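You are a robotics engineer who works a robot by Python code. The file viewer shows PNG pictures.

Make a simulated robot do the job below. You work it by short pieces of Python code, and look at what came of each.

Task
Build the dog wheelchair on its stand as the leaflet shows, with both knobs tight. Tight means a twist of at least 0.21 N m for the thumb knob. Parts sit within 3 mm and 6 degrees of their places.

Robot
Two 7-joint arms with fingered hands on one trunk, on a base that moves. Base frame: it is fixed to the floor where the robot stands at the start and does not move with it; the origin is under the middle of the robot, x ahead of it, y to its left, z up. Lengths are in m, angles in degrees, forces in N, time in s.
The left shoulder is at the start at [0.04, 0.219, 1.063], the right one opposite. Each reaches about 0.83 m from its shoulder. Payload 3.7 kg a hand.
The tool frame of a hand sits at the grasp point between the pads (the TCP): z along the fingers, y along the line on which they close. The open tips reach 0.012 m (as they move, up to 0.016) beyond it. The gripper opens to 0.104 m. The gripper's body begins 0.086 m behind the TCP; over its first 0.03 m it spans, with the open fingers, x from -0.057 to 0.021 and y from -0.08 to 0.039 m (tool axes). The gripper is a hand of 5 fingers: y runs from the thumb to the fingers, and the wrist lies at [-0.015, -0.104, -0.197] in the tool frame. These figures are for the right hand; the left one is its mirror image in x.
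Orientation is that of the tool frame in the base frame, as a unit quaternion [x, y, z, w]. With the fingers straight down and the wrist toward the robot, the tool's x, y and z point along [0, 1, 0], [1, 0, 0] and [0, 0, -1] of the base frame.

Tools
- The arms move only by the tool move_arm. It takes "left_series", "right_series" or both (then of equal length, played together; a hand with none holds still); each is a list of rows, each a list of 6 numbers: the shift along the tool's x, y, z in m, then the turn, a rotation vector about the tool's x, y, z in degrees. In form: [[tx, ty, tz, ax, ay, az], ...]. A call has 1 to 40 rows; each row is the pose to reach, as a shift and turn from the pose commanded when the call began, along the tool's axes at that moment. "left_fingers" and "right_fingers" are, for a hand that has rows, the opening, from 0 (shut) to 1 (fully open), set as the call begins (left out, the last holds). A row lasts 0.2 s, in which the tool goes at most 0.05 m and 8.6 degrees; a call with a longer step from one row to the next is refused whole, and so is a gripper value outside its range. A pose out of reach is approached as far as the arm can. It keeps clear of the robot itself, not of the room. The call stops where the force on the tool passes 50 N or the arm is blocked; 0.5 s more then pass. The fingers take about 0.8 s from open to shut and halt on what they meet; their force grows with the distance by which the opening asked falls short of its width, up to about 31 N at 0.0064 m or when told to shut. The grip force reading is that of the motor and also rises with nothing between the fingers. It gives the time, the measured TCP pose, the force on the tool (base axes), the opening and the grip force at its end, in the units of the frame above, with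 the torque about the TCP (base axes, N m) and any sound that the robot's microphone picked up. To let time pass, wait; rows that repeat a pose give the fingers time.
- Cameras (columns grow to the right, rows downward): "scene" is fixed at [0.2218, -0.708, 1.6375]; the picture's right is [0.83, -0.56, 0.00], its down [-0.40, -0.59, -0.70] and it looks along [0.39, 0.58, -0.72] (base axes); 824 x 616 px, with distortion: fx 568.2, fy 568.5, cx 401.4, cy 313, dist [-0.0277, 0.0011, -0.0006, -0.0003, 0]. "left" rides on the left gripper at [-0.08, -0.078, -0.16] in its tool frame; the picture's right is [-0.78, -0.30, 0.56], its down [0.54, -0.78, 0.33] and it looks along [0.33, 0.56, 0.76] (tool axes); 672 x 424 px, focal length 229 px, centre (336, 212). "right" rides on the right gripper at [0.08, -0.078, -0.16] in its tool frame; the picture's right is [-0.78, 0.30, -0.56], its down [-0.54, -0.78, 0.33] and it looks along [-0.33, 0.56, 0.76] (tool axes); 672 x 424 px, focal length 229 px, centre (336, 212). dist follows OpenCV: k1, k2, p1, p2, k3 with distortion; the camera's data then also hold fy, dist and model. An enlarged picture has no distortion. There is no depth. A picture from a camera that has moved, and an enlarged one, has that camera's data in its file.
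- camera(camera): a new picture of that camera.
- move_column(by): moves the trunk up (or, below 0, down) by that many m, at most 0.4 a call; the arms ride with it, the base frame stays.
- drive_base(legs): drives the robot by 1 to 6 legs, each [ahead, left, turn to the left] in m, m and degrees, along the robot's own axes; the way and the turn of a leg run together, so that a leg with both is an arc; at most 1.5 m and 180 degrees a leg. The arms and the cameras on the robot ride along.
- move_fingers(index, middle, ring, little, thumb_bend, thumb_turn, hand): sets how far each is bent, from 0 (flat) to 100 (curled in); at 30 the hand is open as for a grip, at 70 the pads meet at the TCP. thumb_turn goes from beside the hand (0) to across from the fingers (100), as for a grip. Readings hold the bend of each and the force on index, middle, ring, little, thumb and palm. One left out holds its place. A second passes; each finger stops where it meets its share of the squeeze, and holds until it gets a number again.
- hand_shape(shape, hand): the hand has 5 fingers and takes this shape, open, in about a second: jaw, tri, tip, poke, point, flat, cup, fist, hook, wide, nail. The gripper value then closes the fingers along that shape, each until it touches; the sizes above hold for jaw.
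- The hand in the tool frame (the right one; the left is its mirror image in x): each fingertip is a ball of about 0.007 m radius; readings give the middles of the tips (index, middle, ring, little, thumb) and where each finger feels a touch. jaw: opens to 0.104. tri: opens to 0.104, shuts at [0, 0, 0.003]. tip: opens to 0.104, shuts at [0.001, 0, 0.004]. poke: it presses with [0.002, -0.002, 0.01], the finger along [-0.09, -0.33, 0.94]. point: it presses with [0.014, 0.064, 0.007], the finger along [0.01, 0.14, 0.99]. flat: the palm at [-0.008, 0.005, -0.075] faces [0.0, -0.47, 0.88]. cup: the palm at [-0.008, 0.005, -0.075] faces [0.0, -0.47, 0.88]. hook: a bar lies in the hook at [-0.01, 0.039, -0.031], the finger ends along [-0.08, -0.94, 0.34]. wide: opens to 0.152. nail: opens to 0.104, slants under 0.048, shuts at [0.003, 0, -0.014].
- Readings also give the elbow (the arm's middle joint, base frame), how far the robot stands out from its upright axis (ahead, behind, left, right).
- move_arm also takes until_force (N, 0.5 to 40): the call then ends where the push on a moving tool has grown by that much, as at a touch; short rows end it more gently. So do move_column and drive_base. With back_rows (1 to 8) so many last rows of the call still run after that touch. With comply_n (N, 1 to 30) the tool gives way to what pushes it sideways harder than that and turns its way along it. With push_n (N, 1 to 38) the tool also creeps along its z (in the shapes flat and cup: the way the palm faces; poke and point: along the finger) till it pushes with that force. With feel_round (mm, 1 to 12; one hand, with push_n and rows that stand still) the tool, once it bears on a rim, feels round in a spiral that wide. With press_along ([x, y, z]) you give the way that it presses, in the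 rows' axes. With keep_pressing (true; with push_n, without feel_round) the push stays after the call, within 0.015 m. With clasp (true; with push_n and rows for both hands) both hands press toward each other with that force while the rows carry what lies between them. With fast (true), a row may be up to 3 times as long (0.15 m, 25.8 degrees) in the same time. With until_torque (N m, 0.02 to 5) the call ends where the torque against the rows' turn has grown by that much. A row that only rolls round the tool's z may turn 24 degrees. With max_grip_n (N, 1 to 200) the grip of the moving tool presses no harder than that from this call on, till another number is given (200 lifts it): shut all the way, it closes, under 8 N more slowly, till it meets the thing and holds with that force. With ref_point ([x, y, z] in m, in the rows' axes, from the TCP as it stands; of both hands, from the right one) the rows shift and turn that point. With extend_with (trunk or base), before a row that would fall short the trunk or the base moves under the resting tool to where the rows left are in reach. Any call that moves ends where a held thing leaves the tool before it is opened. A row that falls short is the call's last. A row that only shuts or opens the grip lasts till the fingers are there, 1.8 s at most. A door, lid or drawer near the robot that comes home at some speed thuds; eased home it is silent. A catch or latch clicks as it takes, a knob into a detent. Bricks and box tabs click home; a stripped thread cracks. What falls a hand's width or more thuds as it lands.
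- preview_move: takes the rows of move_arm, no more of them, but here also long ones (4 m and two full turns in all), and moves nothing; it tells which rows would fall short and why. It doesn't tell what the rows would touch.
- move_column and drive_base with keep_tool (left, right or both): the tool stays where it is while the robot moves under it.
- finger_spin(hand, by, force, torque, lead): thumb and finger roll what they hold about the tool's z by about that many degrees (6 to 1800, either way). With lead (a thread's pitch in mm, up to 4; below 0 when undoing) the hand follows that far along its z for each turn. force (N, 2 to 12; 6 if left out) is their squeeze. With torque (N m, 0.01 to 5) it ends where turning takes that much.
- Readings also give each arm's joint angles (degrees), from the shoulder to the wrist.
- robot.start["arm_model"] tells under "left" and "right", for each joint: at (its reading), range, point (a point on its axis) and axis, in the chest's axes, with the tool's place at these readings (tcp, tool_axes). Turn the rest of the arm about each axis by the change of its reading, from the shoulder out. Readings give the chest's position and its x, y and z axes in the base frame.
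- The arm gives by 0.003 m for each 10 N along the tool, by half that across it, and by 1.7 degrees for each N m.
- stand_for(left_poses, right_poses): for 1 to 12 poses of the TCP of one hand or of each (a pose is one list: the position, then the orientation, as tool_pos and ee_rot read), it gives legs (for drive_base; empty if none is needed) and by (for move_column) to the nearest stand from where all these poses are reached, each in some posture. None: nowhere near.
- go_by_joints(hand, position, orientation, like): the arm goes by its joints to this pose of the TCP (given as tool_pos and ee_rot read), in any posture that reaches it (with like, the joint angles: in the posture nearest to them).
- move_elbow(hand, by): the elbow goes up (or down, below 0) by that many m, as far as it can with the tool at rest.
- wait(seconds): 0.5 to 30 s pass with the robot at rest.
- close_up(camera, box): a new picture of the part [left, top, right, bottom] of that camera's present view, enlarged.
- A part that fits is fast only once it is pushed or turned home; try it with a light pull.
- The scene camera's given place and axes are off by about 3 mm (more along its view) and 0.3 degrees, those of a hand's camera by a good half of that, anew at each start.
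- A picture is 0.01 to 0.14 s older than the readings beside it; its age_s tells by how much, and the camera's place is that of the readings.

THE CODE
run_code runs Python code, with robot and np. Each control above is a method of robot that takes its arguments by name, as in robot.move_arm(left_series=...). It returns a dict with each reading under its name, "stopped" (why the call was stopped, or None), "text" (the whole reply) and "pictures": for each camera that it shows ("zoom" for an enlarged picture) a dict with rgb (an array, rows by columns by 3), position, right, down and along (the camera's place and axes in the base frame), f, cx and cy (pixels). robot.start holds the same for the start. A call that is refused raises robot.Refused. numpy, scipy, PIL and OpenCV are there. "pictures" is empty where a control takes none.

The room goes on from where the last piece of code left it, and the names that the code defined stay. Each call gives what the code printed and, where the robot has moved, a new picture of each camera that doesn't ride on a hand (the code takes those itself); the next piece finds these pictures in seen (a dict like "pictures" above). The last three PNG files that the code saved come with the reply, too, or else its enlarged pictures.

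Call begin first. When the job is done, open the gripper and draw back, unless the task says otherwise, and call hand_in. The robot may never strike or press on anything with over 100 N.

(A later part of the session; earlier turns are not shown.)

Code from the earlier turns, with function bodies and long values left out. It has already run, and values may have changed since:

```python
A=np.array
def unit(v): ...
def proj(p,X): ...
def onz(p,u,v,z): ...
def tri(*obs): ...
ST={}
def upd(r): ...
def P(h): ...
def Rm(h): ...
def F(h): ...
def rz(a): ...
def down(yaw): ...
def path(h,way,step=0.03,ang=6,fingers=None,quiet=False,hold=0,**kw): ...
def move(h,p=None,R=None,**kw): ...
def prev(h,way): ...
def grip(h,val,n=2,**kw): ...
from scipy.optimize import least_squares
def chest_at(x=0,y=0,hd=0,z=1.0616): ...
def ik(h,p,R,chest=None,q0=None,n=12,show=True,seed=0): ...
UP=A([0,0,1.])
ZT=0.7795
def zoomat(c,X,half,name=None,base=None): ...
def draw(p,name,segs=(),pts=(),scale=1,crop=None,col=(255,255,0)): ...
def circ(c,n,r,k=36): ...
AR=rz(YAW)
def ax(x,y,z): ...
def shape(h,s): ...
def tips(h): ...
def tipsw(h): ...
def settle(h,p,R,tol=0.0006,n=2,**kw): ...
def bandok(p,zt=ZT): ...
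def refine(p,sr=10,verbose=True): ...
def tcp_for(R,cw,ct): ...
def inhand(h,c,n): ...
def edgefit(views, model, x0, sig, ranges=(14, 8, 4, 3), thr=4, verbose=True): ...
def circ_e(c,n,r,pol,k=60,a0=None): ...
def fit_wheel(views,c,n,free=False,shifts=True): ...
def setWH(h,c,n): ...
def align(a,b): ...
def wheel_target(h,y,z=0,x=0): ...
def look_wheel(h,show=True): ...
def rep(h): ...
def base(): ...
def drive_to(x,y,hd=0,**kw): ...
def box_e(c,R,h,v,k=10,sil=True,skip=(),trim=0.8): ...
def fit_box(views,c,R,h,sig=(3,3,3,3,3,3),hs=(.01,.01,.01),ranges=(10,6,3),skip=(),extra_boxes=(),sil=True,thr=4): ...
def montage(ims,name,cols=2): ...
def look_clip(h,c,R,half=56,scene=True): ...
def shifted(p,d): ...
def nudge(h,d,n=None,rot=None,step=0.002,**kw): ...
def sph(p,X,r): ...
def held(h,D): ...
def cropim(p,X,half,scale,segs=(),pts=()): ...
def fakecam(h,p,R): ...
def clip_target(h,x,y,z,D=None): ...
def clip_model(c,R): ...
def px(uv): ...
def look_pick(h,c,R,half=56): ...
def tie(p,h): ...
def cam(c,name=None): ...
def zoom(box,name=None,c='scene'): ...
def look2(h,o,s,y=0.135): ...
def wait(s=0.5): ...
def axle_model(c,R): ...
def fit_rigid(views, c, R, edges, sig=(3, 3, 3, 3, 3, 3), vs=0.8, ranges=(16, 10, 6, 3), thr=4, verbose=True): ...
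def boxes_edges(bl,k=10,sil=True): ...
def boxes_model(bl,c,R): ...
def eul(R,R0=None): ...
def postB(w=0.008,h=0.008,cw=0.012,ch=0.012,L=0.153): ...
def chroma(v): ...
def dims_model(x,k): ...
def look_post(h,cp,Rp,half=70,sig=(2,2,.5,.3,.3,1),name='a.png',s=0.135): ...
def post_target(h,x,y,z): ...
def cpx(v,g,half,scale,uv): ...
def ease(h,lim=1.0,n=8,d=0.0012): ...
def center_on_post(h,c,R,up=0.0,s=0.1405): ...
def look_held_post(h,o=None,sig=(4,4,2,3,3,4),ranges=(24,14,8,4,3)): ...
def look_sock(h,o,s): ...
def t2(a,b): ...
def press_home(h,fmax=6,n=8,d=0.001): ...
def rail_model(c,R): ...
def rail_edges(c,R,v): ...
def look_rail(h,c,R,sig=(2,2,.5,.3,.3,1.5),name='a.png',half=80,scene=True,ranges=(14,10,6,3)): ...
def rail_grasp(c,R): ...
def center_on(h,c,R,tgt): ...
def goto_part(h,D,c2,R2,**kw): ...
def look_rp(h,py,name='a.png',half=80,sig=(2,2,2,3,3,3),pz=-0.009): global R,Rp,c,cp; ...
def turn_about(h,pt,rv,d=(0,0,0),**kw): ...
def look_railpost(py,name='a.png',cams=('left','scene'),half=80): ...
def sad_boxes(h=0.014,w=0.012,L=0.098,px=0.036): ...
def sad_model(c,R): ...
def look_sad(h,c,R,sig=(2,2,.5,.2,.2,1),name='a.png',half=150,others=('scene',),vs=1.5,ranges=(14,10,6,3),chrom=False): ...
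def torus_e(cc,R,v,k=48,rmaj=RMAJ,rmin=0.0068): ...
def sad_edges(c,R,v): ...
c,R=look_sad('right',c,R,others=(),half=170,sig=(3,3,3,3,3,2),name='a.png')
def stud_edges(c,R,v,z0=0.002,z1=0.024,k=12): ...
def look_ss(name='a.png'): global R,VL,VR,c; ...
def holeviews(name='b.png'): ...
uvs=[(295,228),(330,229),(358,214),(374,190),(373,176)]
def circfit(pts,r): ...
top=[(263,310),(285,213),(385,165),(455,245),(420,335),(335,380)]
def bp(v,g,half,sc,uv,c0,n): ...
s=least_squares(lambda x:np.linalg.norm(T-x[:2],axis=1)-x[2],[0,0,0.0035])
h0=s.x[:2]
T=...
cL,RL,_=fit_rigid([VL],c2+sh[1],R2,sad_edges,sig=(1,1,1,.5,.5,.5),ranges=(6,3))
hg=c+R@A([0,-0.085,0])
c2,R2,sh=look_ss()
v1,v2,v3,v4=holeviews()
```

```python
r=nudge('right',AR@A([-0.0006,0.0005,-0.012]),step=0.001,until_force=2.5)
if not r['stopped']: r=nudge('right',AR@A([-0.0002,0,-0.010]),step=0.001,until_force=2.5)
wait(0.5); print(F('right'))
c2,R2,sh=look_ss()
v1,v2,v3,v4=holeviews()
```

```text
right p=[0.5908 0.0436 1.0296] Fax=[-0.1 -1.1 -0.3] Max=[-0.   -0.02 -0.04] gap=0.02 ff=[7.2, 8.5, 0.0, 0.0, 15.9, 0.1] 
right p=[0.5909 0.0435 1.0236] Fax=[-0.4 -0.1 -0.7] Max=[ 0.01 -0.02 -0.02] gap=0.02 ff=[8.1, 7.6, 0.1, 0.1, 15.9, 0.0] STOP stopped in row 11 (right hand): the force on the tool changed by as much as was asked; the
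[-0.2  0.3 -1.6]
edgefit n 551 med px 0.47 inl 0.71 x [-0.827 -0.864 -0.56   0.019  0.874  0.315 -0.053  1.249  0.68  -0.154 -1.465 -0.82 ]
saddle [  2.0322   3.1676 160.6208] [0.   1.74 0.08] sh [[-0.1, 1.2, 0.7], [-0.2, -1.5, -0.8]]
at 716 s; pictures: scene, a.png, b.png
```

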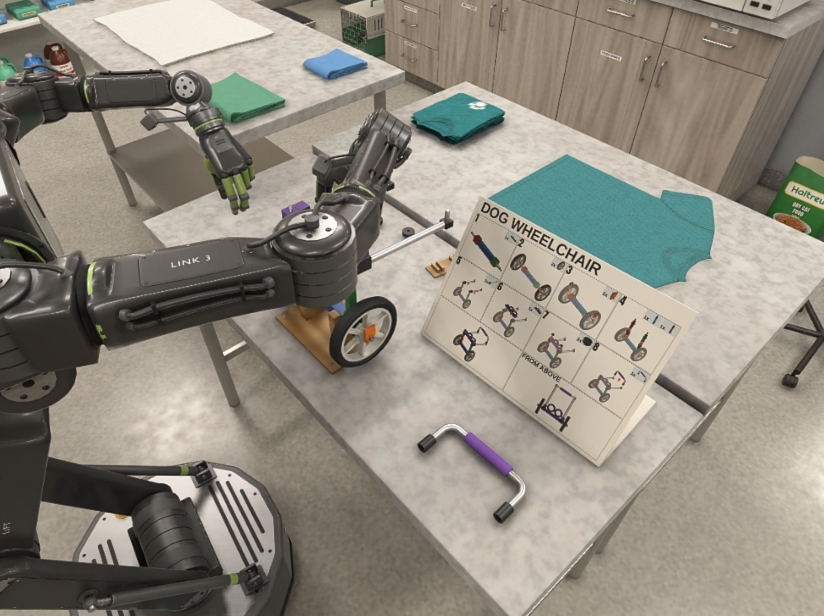

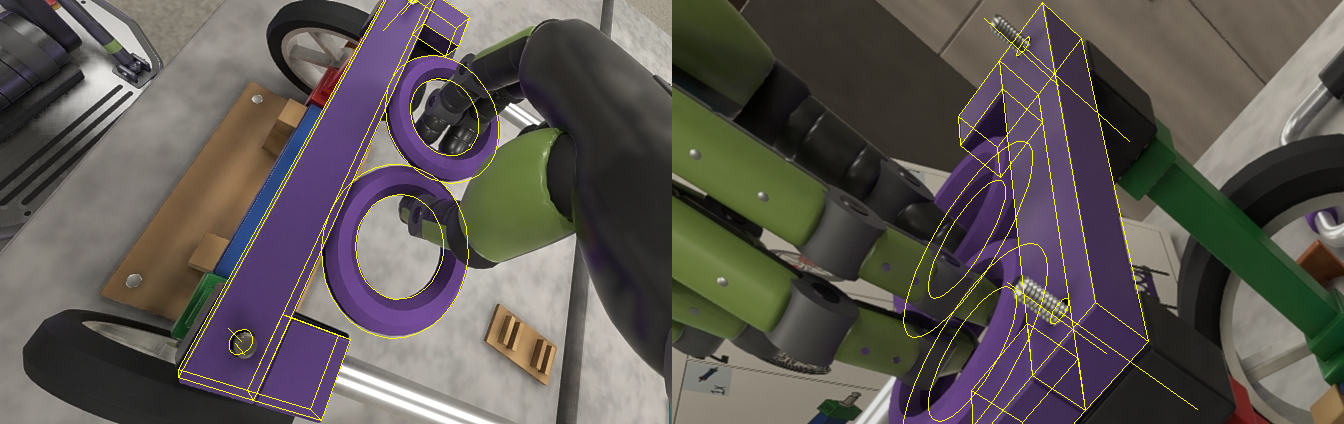

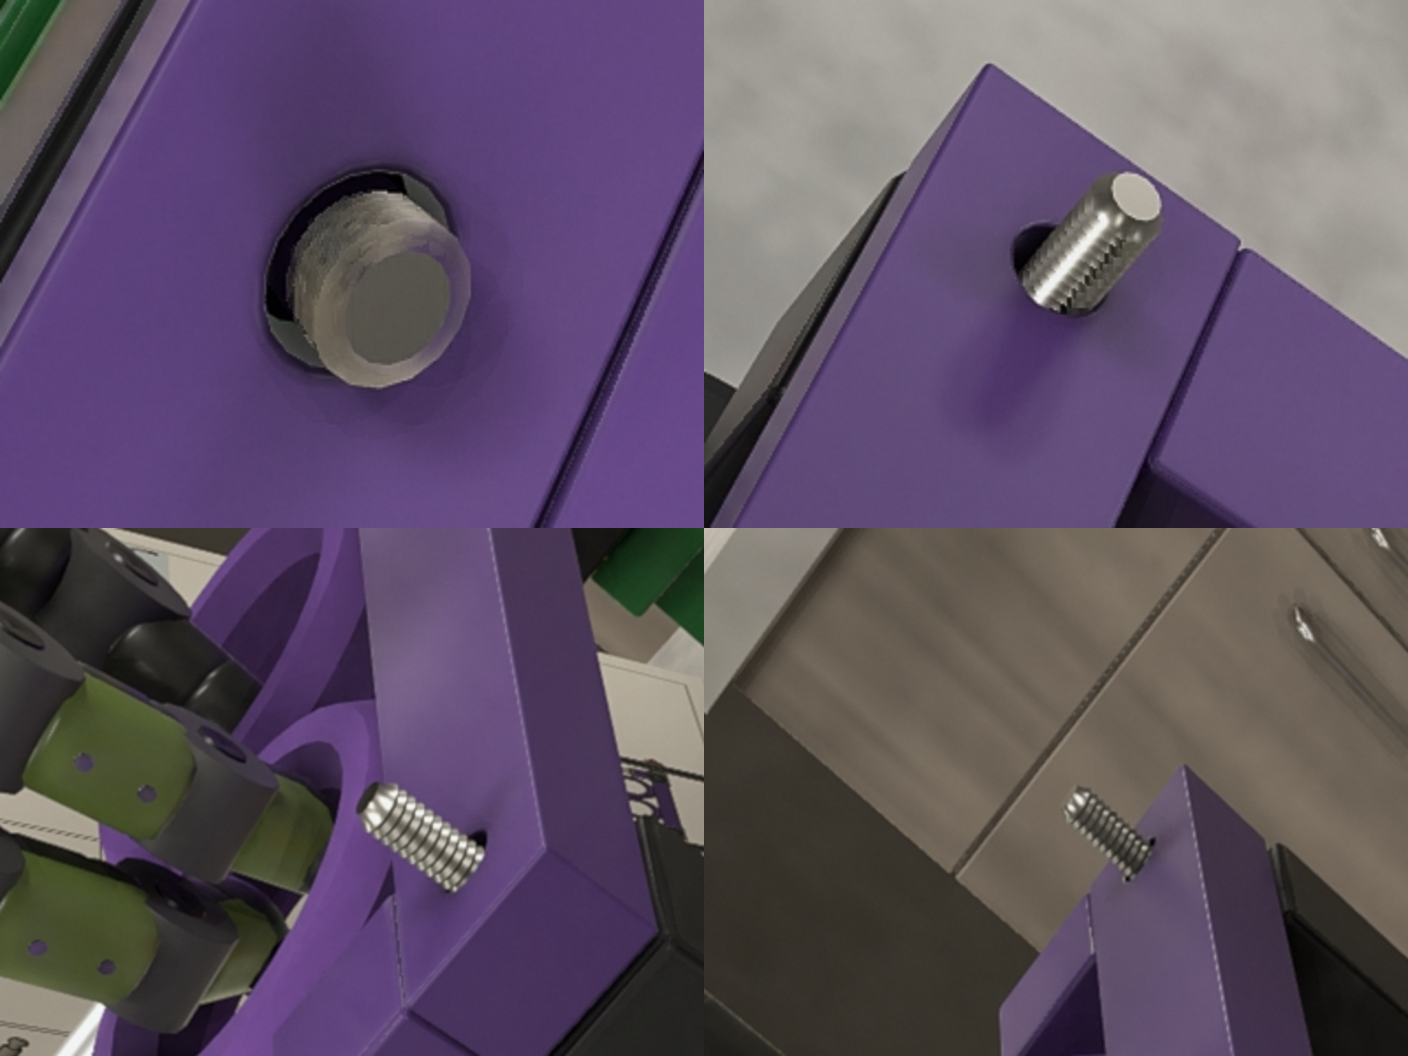

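```python
ok=press_home('right',fmax=2.5,n=4); print(ok,F('right'))
for i in range(6):
    if F('right')[2]<0.8: break
    r=nudge('right',UP*0.0008,hold=1)
r=grip('right',0.30,3)
r=grip('right',0.42,2)
wait(0.5)
c_,R_=look_sad('right',c,R,others=(),half=170,sig=(3,3,3,3,3,2),name='a.png')
r=nudge('right',UP*0.03,step=0.003,until_force=2)
r=nudge('right',UP*0.05,step=0.01)
wait(0.5)
v3=zoomat('left',ax(0.015,0.087,0.15),56); v4=zoomat('left',ax(0.015,-0.083,0.15),56)
montage([draw(v3,None),draw(v4,None)],'b.png')
```

```text
right p=[0.5907 0.0432 1.0233] Fax=[ 0.5  0.1 -0.9] Max=[-0.02 -0.06  0.  ] gap=0.02 ff=[8.4, 7.4, 0.0, 0.1, 15.9, 0.0] 
right p=[0.5897 0.0435 1.0214] Fax=[ 0.1 -0.2 -0.2] Max=[-0.   -0.01  0.  ] gap=0.02 ff=[8.2, 7.5, 0.0, 0.0, 15.9, 0.0] 
right p=[0.5901 0.0436 1.021 ] Fax=[ 0.1 -1.4  0. ] Max=[-0.02  0.02  0.02] gap=0.02 ff=[8.2, 7.4, 0.0, 0.1, 16.2, 0.0] 
right p=[0.5899 0.043  1.021 ] Fax=[ 1.2 -0.6  2.2] Max=[-0.06  0.01  0.02] gap=0.02 ff=[8.5, 7.3, 0.1, 0.0, 16.3, 0.0] 
False [ 1.3 -0.4  2.8]
right p=[0.5901 0.0427 1.0211] Fax=[0.2 0.6 1.2] Max=[ 0.02 -0.    0.  ] gap=0.02 ff=[8.4, 7.7, 0.1, 0.1, 15.9, 0.1] 
right p=[0.5901 0.0429 1.0215] Fax=[ 0.4 -0.2 -0.3] Max=[-0.02  0.01  0.04] gap=0.0199 ff=[8.1, 7.6, 0.0, 0.1, 16.0, 0.1] 
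right t=724.2 p=[0.5896 0.0429 1.0213] F=[ 0.7  0.3 -0.6] M=[0.01 0.   0.  ] gap=0.0308 grip=0.1 j=[ 88.  18. -89.  64. 121. -70. -56.]
   >> right joints allow a turn about the tool's z of: [200.0, -40.0]
right t=725.2 p=[0.5896 0.0431 1.0213] F=[-0.5 -0.3 -0.7] M=[ 0.   -0.01 -0.05] gap=0.0423 grip=0.0 j=[ 88.  18. -89.  64. 121. -70. -56.]
   >> right joints allow a turn about the tool's z of: [200.0, -40.0]
edgefit n 315 med px 0.38 inl 0.7 x [ 1.355  1.412 -4.137  0.662  1.953 -0.355  0.     0.    -0.   ]
shift [ 1.4  1.4 -4.1] eul [ 0.9   3.6  -0.23] tips [[34.9, 30.0, -1.8], [51.7, 30.7, -2.9], [43.2, -27.7, 0.0]] sh [[0.0, 0.0, -0.0]]
right p=[0.591  0.045  1.0529] Fax=[ 0.7 -0.3  0.4] Max=[0.   0.   0.02] gap=0.0423 ff=[0.0, 0.0, 0.0, 0.1, 0.0, 0.0] 
right p=[0.5891 0.0409 1.1028] Fax=[-0.2  0.2  0. ] Max=[-0.   -0.01  0.03] gap=0.0423 ff=[0.1, 0.0, 0.0, 0.0, 0.1, 0.1]
at 730 s; pictures: scene, a.png, b.png
```

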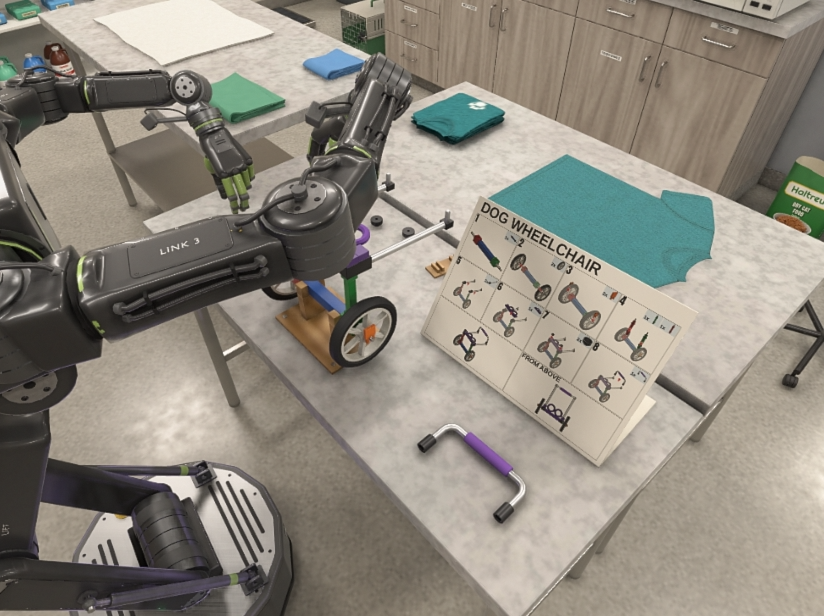

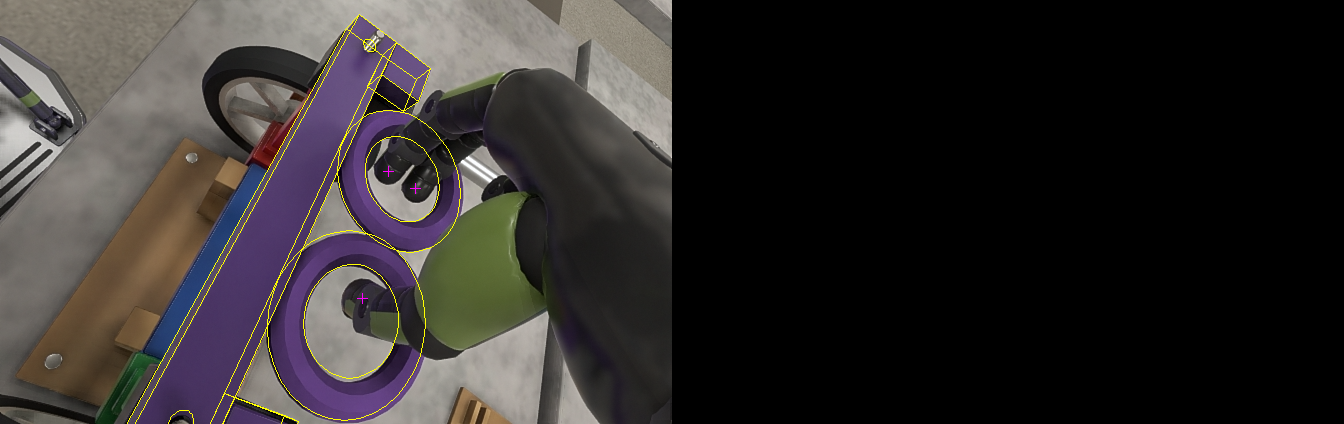

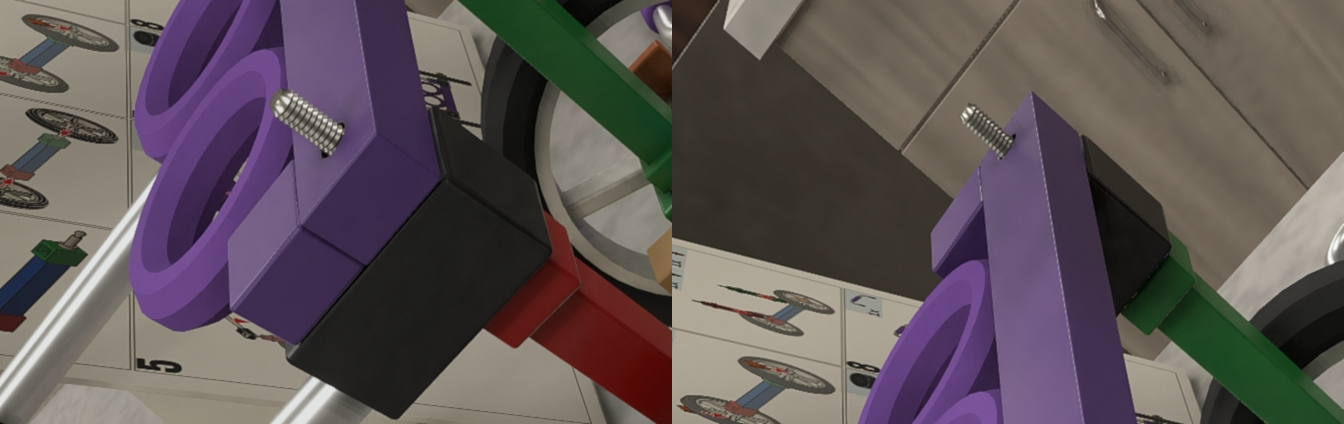

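```python
prev('right',[(A([0.55,-0.12,1.12]),down(70)),(A([0.44,-0.30,1.08]),down(45))])
r=path('right',[(A([0.55,-0.12,1.12]),down(70)),(A([0.44,-0.30,1.08]),down(45))],step=0.03)
wait(0.5)
vK=zoomat('scene',A([0.83,0.235,0.79]),69)
g=ax(0.003,0.087,0.165)
v3=zoomat('left',g,56)
montage([cropim(vK,A([0.83,0.235,0.79]),180,2.4),cropim(v3,g,70,5)],'a.png')
print(np.linalg.norm(v3['position']-g),v3['f'],v3['position'])
for z in(0.160,0.165,0.170): print((proj(v3,ax(0.003,0.087,z))-proj(v3,g))*5)
```

```text
every row is in reach
right fingertips at the last pose, as now bent (base frame): [[0.457, -0.272, 1.075], [0.469, -0.283, 1.075], [0.456, -0.321, 1.135], [0.464, -0.33, 1.141], [0.422, -0.32, 1.076]]
right t=733.8 p=[ 0.4419 -0.2976  1.0793] F=[ 0.   0.3 -0.5] M=[ 0.   -0.01  0.  ] gap=0.0423 grip=0.1 j=[ 98.  93. -90. 118. 107. -63. -23.]
   >> right joints allow a turn about the tool's z of: [170.0, -170.0]
0.30738831998798777 1376.2 [0.3952 0.3755 1.1221]
[118.6799  88.9215]
[0. 0.]
[-122.2399  -91.5888]
at 734 s; pictures: scene, a.png
```

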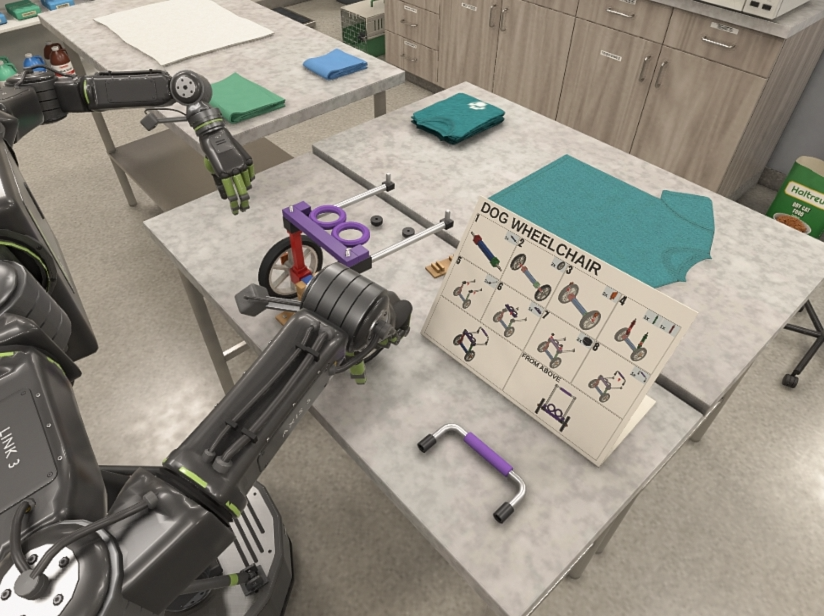

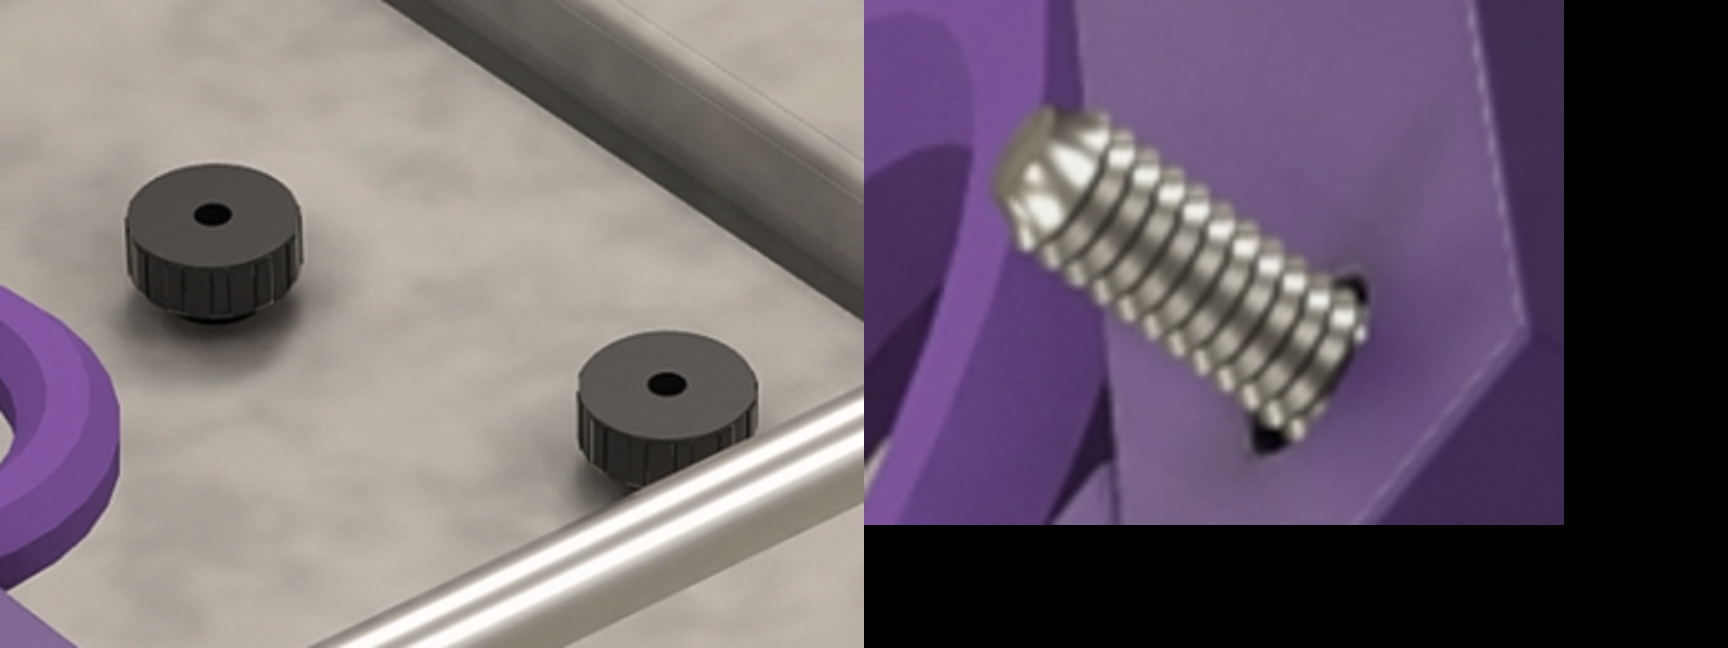

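```python
K1=onz(*cpx(vK,A([0.83,0.235,0.79]),180,2.4,(213,214)),ZT+0.019); K2=onz(*cpx(vK,A([0.83,0.235,0.79]),180,2.4,(667,384)),ZT+0.019); print(K1,K2)
for b,z in [((0.18,0.10),1.2166),((0.18,0.10),1.12),((0.2,0.05),1.15)]:
    print(b,z)
    for K in(K1,K2): ik('left',K-UP*0.003,down(-75),chest_at(b[0],b[1],0,z),n=1)
    for py in(0.087,-0.083): ik('left',ax(0.003,py,0.18),down(-75),chest_at(b[0],b[1],0,z),n=1)
```

```text
[0.8102 0.2733 0.7985] [0.8472 0.1892 0.7985]
(0.18, 0.1) 1.2166
  no IK
  no IK
  q [ 83.  40. -77. 125.  84. -64.  10.] margin 19 elbow [0.47 0.51 1.19] wrist [0.52 0.22 1.24]
  q [ 88.   9. -83. 101.  77. -61.  20.] margin 32 elbow [0.54 0.35 1.21] wrist [0.54 0.05 1.24]
(0.18, 0.1) 1.12
  q [ 68.  19. -54.  33.  90. -74. -72.] margin 31 elbow [0.51 0.41 1.02] wrist [0.8  0.38 0.99]
  no IK
  q [ 97.  39. -73. 120. 100. -69.  10.] margin 24 elbow [0.48 0.5  1.16] wrist [0.52 0.22 1.24]
  q [101.   8. -80.  97.  92. -65.  17.] margin 31 elbow [0.53 0.34 1.19] wrist [0.54 0.05 1.24]
(0.2, 0.05) 1.15
  q [ 63.  25. -52.  37.  91. -74. -77.] margin 35 elbow [0.51 0.39 1.03] wrist [0.8  0.38 0.99]
  no IK
  q [ 90.  50. -70. 129.  99. -69.   6.] margin 15 elbow [0.46 0.5  1.16] wrist [0.52 0.22 1.24]
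  q [ 97.  17. -80. 110.  88. -64.  21.] margin 34 elbow [0.54 0.34 1.19] wrist [0.54 0.05 1.24]
at 734 s; pictures: none, as the robot has not moved
```

```python
r=move('left',A([0.50,0.34,1.10]),down(-60),step=0.03)
r=move('right',A([0.38,-0.36,1.15]),down(45),step=0.03)
shape('left','tip')
drive_to(0.19,0.09,0)
r=upd(robot.move_column(by=-0.13)); print(ST['chest position'],P('left'),P('right'),r['stopped'])
r=grip('left',0.44,2); print(tips('left'))
Rk=down(-60)
for K in(K1,K2): ik('left',K-UP*0.003,Rk,None,n=1)
r=move('left',K1+UP*0.04,Rk,step=0.02)
wait(0.5)
vL=zoomat('left',K1,56); vS=zoomat('scene',K1,69)
montage([cropim(vL,K1,160,2.2,pts=tipsw('left')[[0,4]]),cropim(vS,K1,160,2.2)],'a.png')
p=cam('left','b.png')
```

```text
left t=736.4 p=[0.4994 0.3412 1.0973] F=[-0.8  0.4  0.5] M=[-0.04 -0.02  0.01] gap=0.0478 grip=0.0 j=[ 66.  73. -50. 107. 106. -75. -28.]
   >> left joints allow a turn about the tool's z of: [150.0, -190.0]
   err mm [-0.6  1.2 -2.7] deg 0.36
right t=738.2 p=[ 0.3823 -0.3626  1.1509] F=[-0.1 -1.  -0.1] M=[-0.03 -0.02  0.  ] gap=0.0423 grip=0.1 j=[106. 102. -80. 113. 117. -83. -30.]
   >> right joints allow a turn about the tool's z of: [100.0, -70.0]
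   err mm [ 2.3 -2.6  0.9] deg 0.28
tip 0.0959 [[-0.0009, 0.0566, 0.0035], [0.0102, -0.0043, -0.0452], [0.0249, -0.0076, -0.0558], [0.037, -0.0082, -0.062], [0.0008, -0.0585, 0.0015]]
base [ 0.1877  0.0886 -0.    ] None
[0.1911, 0.0889, 1.1033] [0.6209 0.3813 0.9686] [ 0.5082 -0.3219  1.0211] None
left t=745.5 p=[0.6225 0.3833 0.969 ] F=[ 0.2 -0.2 -1.2] M=[-0.02 -0.01 -0.03] gap=0.0452 grip=0.1 j=[ 68.  73. -52. 106. 106. -76. -28.]
   >> left joints allow a turn about the tool's z of: [150.0, -200.0]
[[-0.0003  0.0286  0.0038]
 [ 0.0092 -0.0046 -0.0468]
 [ 0.025  -0.0074 -0.0545]
 [ 0.037  -0.0082 -0.062 ]
 [-0.0006 -0.0313  0.0032]]
  q [ 64.  30. -57.  56.  86. -65. -46.] margin 50 elbow [0.49 0.45 0.99] wrist [0.77 0.37 0.99]
  q [ 70.  14. -59.  38.  84. -62. -48.] margin 36 elbow [0.53 0.37 1.01] wrist [0.81 0.29 0.99]
left t=748.7 p=[0.8092 0.2726 0.8389] F=[0.7 0.  1. ] M=[ 0.01  0.01 -0.03] gap=0.0452 grip=0.2 j=[ 69.  32. -60.  60.  89. -68. -41.]
   >> left joints allow a turn about the tool's z of: [30.0, -160.0]
   err mm [-1.  -0.7  0.4] deg 0.23
at 749 s; pictures: scene, a.png, b.png
```

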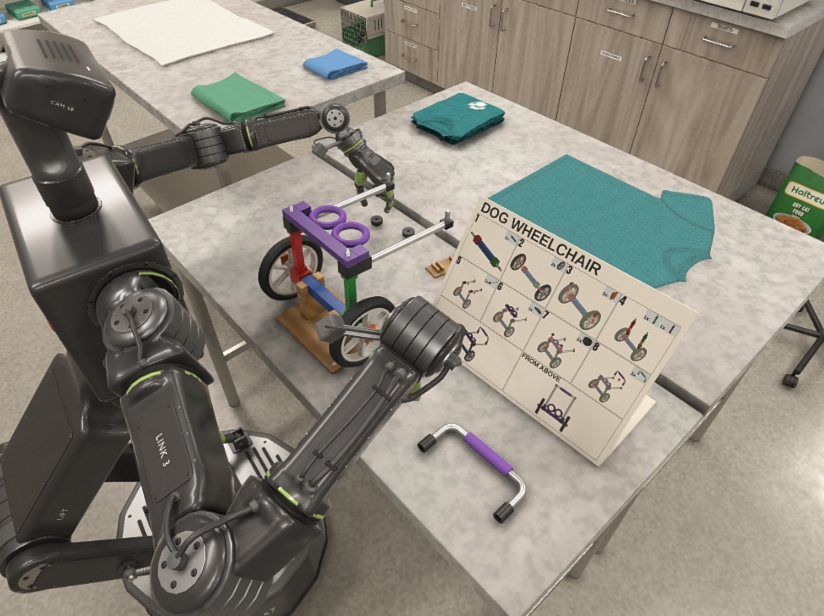

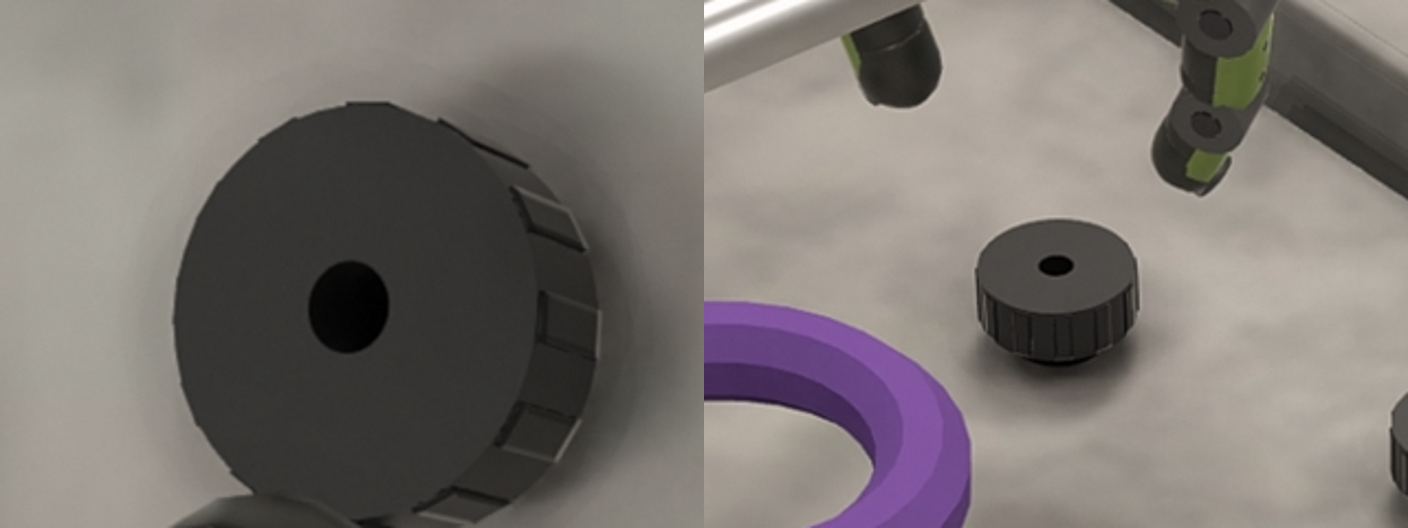

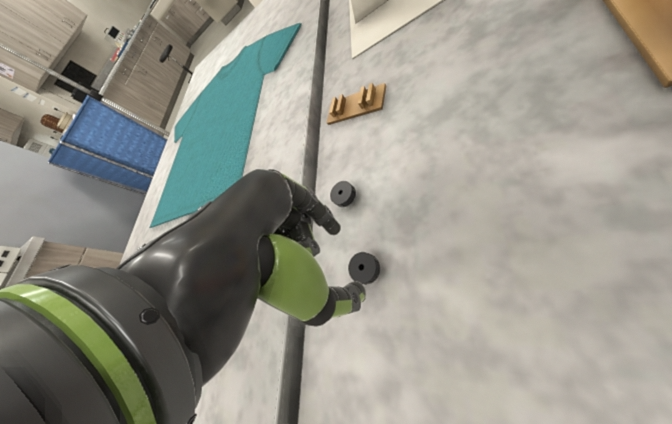

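```python
X=tri(cpx(vL,K1,160,2.2,(349,306)),cpx(vS,K1,160,2.2,(352,265))); print(X)
X=X[0] if isinstance(X,tuple) else X
def arc_e(c,n,r,v,near=True,k=60):
    p,o,t,pol=circ_e(c,n,r,0,k=k); w=v['position']-c; m=(o@unit(w-n*(w@n))>0.1) if near else (o@unit(w-n*(w@n))<-0.1); return (p[m],o[m],t[m],0)
def knob_e(c,R,v,kr,kh):
    n=R[:,2]; return [circ_e(c,n,kr,0,k=60),circ_e(c,n,0.003,0,k=20),arc_e(c-n*kh,n,kr+0.0002,v)]
x=edgefit([vL,vS],lambda x,k:knob_e(X+x[:3]*1e-3,np.eye(3),[vL,vS][k],x[3]*1e-3,x[4]*1e-3),A([0,0,0,14,11.]),A([3,3,3,2,3.]),ranges=(14,8,4,3),thr=3)
KC=X+x[:3]*1e-3; KR,KH=x[3]*1e-3,x[4]*1e-3; print(KC,KC[2]-ZT)
def knob_model(c,R): n=R[:,2]; return [circ(c,n,KR),circ(c,n,0.003),circ(c-n*KH,n,KR),circ(c-n*0.018,n,0.008)]
montage([cropim(v,KC,160,2.2,segs=knob_model(KC,np.eye(3))) for v in(vL,vS)],'a.png')
```

```text
(array([0.8117, 0.2761, 0.7962]), array([0.1108, 0.1108]))
edgefit n 194 med px 0.26 inl 0.79 x [ 0.108  0.083 -0.386 14.959 10.402]
[0.8118 0.2761 0.7958] 0.016278620369262087
at 749 s; pictures: a.png
```

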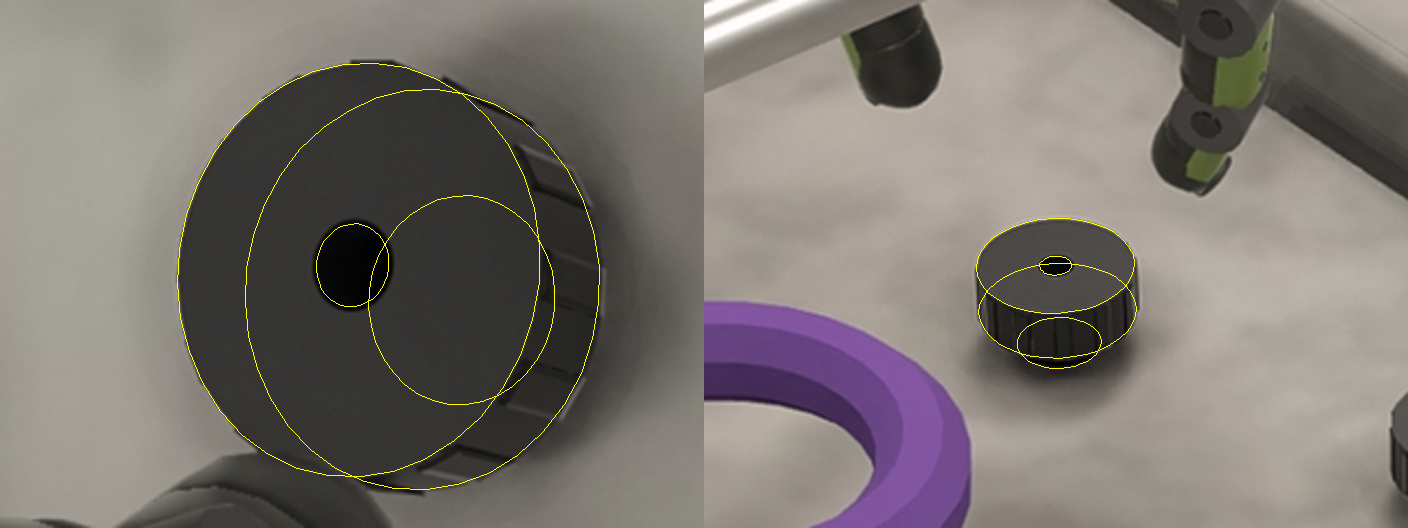

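```python
KH=0.0106
def knob_edges(c,R,v): return [circ_e(c,R[:,2],KR,0,k=60),circ_e(c,R[:,2],0.0033,0,k=20),arc_e(c-R[:,2]*KH,R[:,2],KR+0.0002,v)]
def knob_model(c,R): n=R[:,2]; return [circ(c,n,KR),circ(c,n,0.0033),circ(c-n*KH,n,KR),circ(c-n*0.0165,n,0.009)]
def tipmid(h): t=tipsw(h); return (t[0]+t[4])/2
def look_knob(h,c,R,others=('scene',),sig=(2,2,1,.3,.3,.1),name='a.png',vs=1.0,ranges=(14,8,4,3)):
    V=[zoomat(h,c,56)]+[zoomat(o,c,69 if o=='scene' else 56) for o in others]
    c2,R2,sh=fit_rigid(V,c,R,knob_edges,sig=sig,ranges=ranges,vs=vs,thr=3); c2=c2+sh[0]
    print('shift',((c2-c)*1000).round(1),'axis tilt(ax)',np.degrees(R2[:,2]@AR)[:2].round(1),'tipmid-knob (tool)',((tipmid(h)-c2)@Rm(h)*1000).round(1),'sh',(sh*1000).round(1).tolist())
    montage([cropim(v,c2,200,1.76,segs=knob_model(c2-sh[0]+s,R2),pts=tipsw(h)[[0,4]]) for v,s in zip(V,sh)],name)
    return c2,R2
d=KC+UP*0.012-tipmid('left'); r=nudge('left',d,step=0.005,until_force=2)
wait(0.5)
kc,kR=look_knob('left',KC,np.eye(3))
d=kc-UP*0.0045-tipmid('left'); r=nudge('left',d,step=0.003,until_force=2)
wait(0.5)
kc,kR=look_knob('left',kc,np.eye(3),name='b.png')
```

```text
left p=[0.8137 0.2762 0.8106] Fax=[-0.9 -0.5 -0.4] Max=[ 0.    0.   -0.02] gap=0.0452 ff=[0.1, 0.1, 0.0, 0.0, 0.0, 0.0] 
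edgefit n 183 med px 0.25 inl 0.87 x [ 0.243  0.249 -0.342 -0.118 -0.296  0.     0.237 -0.197 -0.469 -0.016  0.023  0.011]
shift [ 0.5  0.1 -0.8] axis tilt(ax) [-0.3  0.2] tipmid-knob (tool) [  1.    0.2 -11.7] sh [[0.2, -0.2, -0.5], [-0.0, 0.0, 0.0]]
left p=[0.8116 0.2748 0.794 ] Fax=[ 0.1 -0.4  0. ] Max=[-0.   -0.01  0.01] gap=0.0452 ff=[0.0, 0.0, 0.1, 0.0, 0.0, 0.0] 
edgefit n 170 med px 0.27 inl 0.8 x [-0.281  0.416  0.289 -0.124 -0.098  0.    -0.339  0.126  0.342  0.024 -0.002 -0.005]
shift [-0.6  0.5  0.6] axis tilt(ax) [-0.1  0.1] tipmid-knob (tool) [-0.7  0.2  5.3] sh [[-0.3, 0.1, 0.3], [0.0, -0.0, -0.0]]
at 754 s; pictures: scene, a.png, b.png
```

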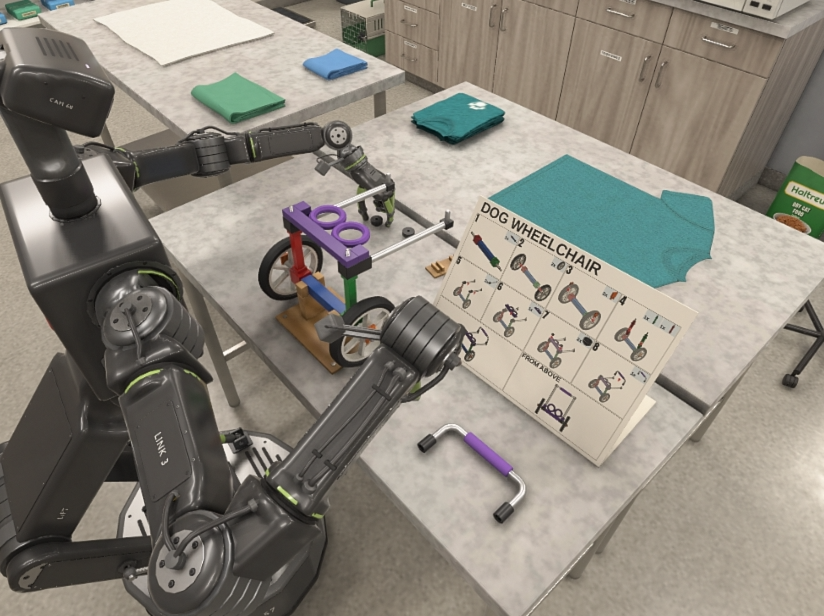

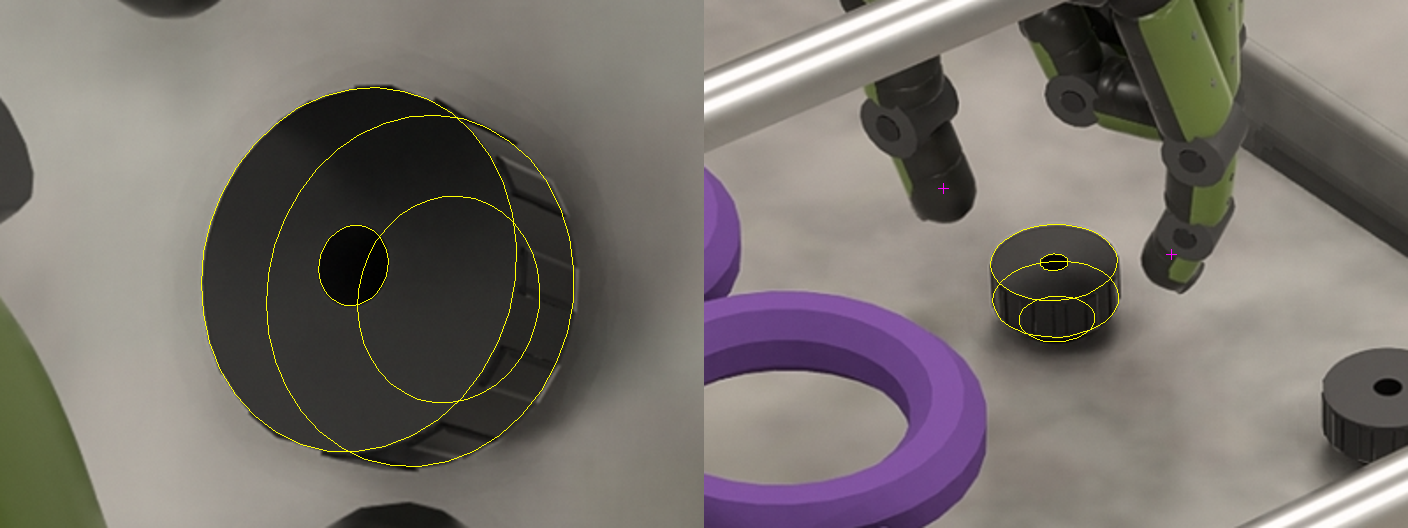

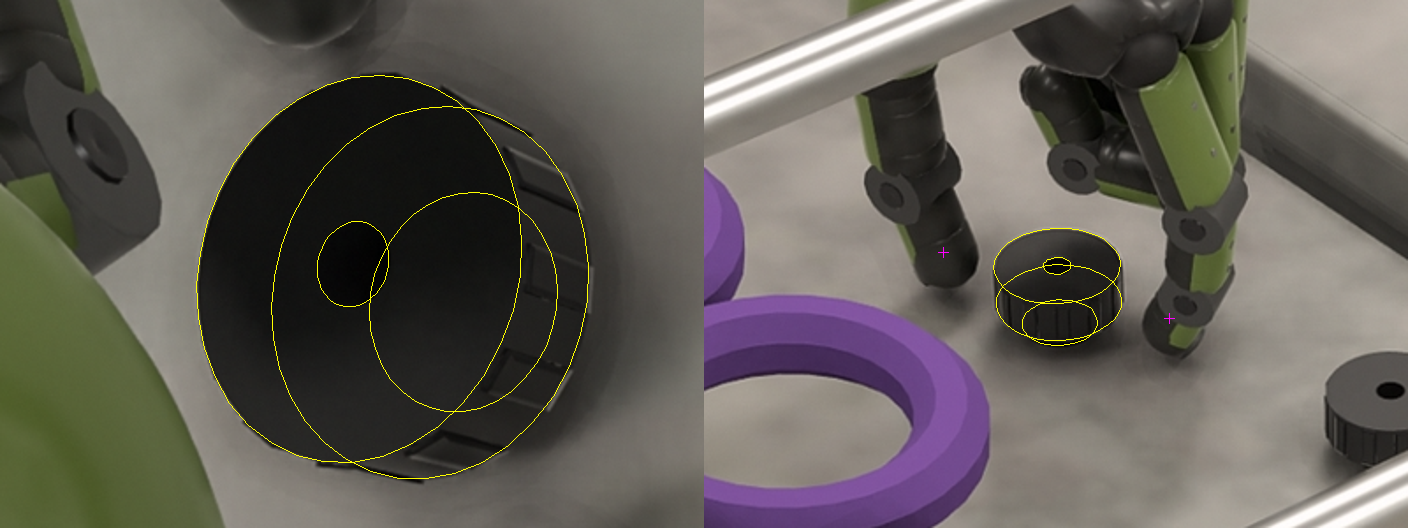

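```python
r=nudge('left',Rm('left')@A([0.0006,0,-0.0005]),hold=1)
r=grip('left',0,3,max_grip_n=7)
print(ST['left_finger forces'],ST['left_touch'],tips('left')[[0,4]])
r=nudge('left',UP*0.02,step=0.004)
wait(0.5)
kc,kR=look_knob('left',kc+UP*0.02,np.eye(3),sig=(2,2,2,4,4,.1))
KN={'left':(Rm('left').T@(kc-P('left')),Rm('left').T@kR)}
print(KN['left'][0]*1000, ST['left_finger forces'],ST['left_touch'])
```

```text
left p=[0.8112 0.2761 0.795 ] Fax=[ 0.8 -0.5  0. ] Max=[ 0.02 -0.02 -0.02] gap=0.0452 ff=[0.0, 0.0, 0.0, 0.0, 0.1, 0.0] 
left t=757.2 p=[0.8112 0.276  0.7949] F=[-0.2  0.1  1. ] M=[-0.01  0.03 -0.03] gap=0.0251 grip=6.9 j=[ 66.  30. -61.  55.  90. -64. -46.]
   >> left joints allow a turn about the tool's z of: [20.0, -150.0]
[6.3, 0.1, 0.0, 0.0, 6.3, 0.0] [[0.0016, 0.015, 0.0043], None, None, None, [-0.001, -0.0148, 0.0035]] [[-0.0006  0.0195  0.0038]
 [ 0.0002 -0.0215  0.0034]]
left p=[0.8128 0.2763 0.8151] Fax=[-0.2  0.4 -0.1] Max=[0.   0.02 0.03] gap=0.0244 ff=[6.1, 0.1, 0.0, 0.0, 6.1, 0.0] 
edgefit n 160 med px 0.25 inl 0.87 x [ 0.872 -0.174 -0.483  0.154  0.191  0.     0.081  0.185  0.159  0.012 -0.021 -0.025]
shift [ 1.   0.  -0.3] axis tilt(ax) [ 0.2 -0.2] tipmid-knob (tool) [ 0.2 -0.2  4.3] sh [[0.1, 0.2, 0.2], [0.0, -0.0, -0.0]]
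[-0.4033 -0.8131 -0.6622] [6.2, 0.1, 0.0, 0.0, 6.1, 0.0] [[0.0008, 0.0155, 0.0034], None, None, None, [-0.0011, -0.0149, 0.0026]]
at 759 s; pictures: scene, a.png
```

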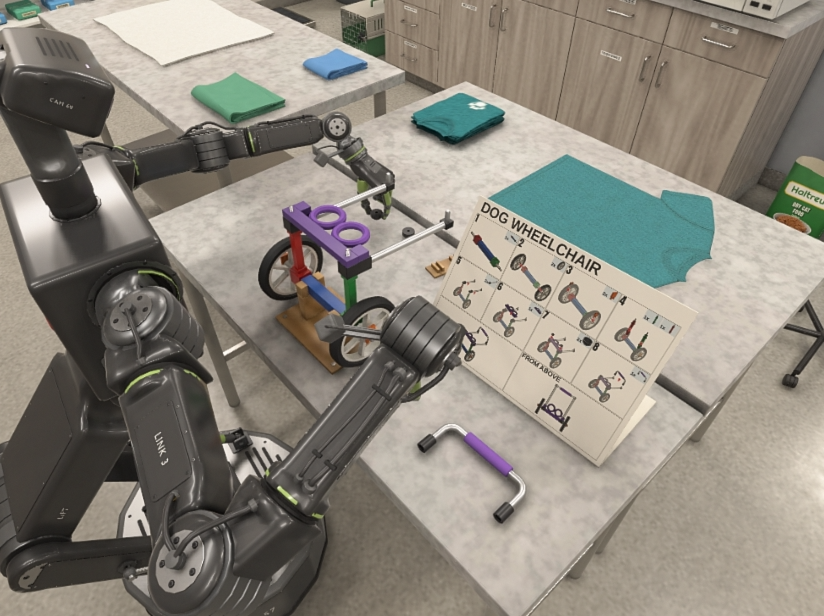

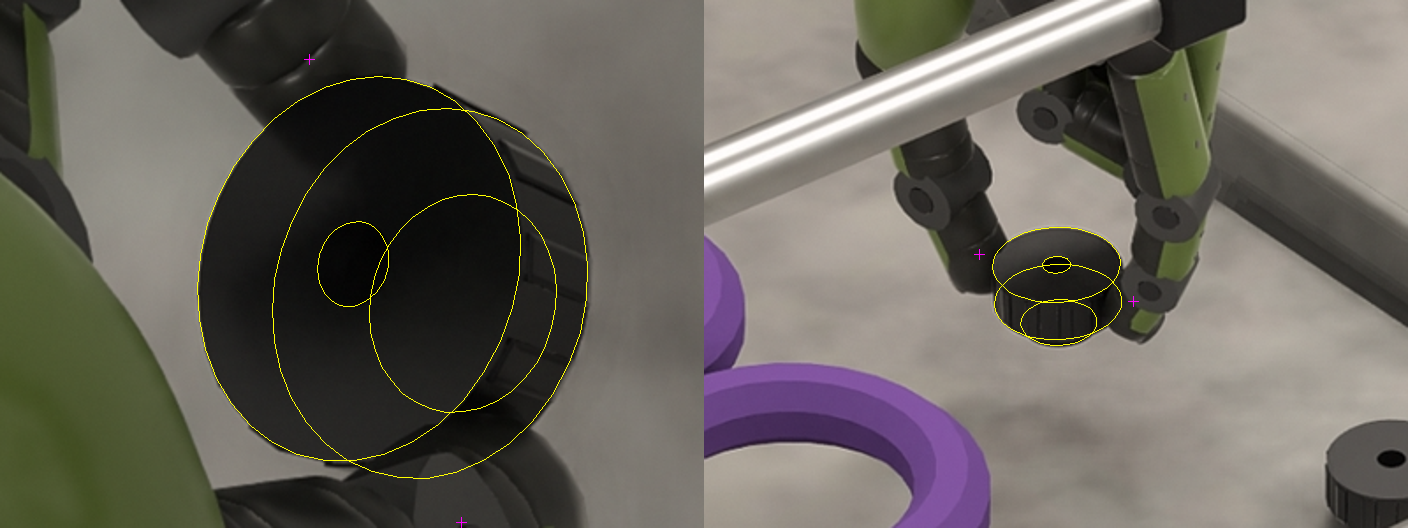

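```python
r=path('left',[(A([0.79,0.30,0.92]),None),(A([0.76,0.30,1.09]),None),(A([0.74,0.2,1.10]),down(-75))],step=0.02)
r=move('right',A([0.62,-0.26,1.08]),down(60),step=0.02)
wait(0.5)
pins=[ax(0.235,0.087,0.135),ax(0.235,-0.083,0.135)]
VV=[[zoomat(k,g,69 if k=='scene' else 56) for k in('scene','left','right')] for g in pins]
montage([cropim(v,g,120,2.2) for vs_,g in zip(VV,pins) for v in vs_],'a.png')
p=cam('left','b.png'); p=cam('right','c.png')
```

```text
left t=763.7 p=[0.7395 0.2002 1.1011] F=[ 0.  -0.9  0.3] M=[ 0.02 -0.01 -0.02] gap=0.0244 grip=7.0 j=[ 95.  26. -56.  65. 100. -94. -31.]
   >> left joints allow a turn about the tool's z of: [40.0, -170.0]
right t=766.3 p=[ 0.6209 -0.2575  1.0816] F=[-0.6  0.7  0.2] M=[-0.01  0.01 -0.03] gap=0.0423 grip=0.1 j=[106.  73. -77.  92. 119. -89. -33.]
   >> right joints allow a turn about the tool's z of: [190.0, -80.0]
   err mm [0.9 2.5 1.6] deg 0.23
at 767 s; pictures: scene, a.png, b.png, c.png
```

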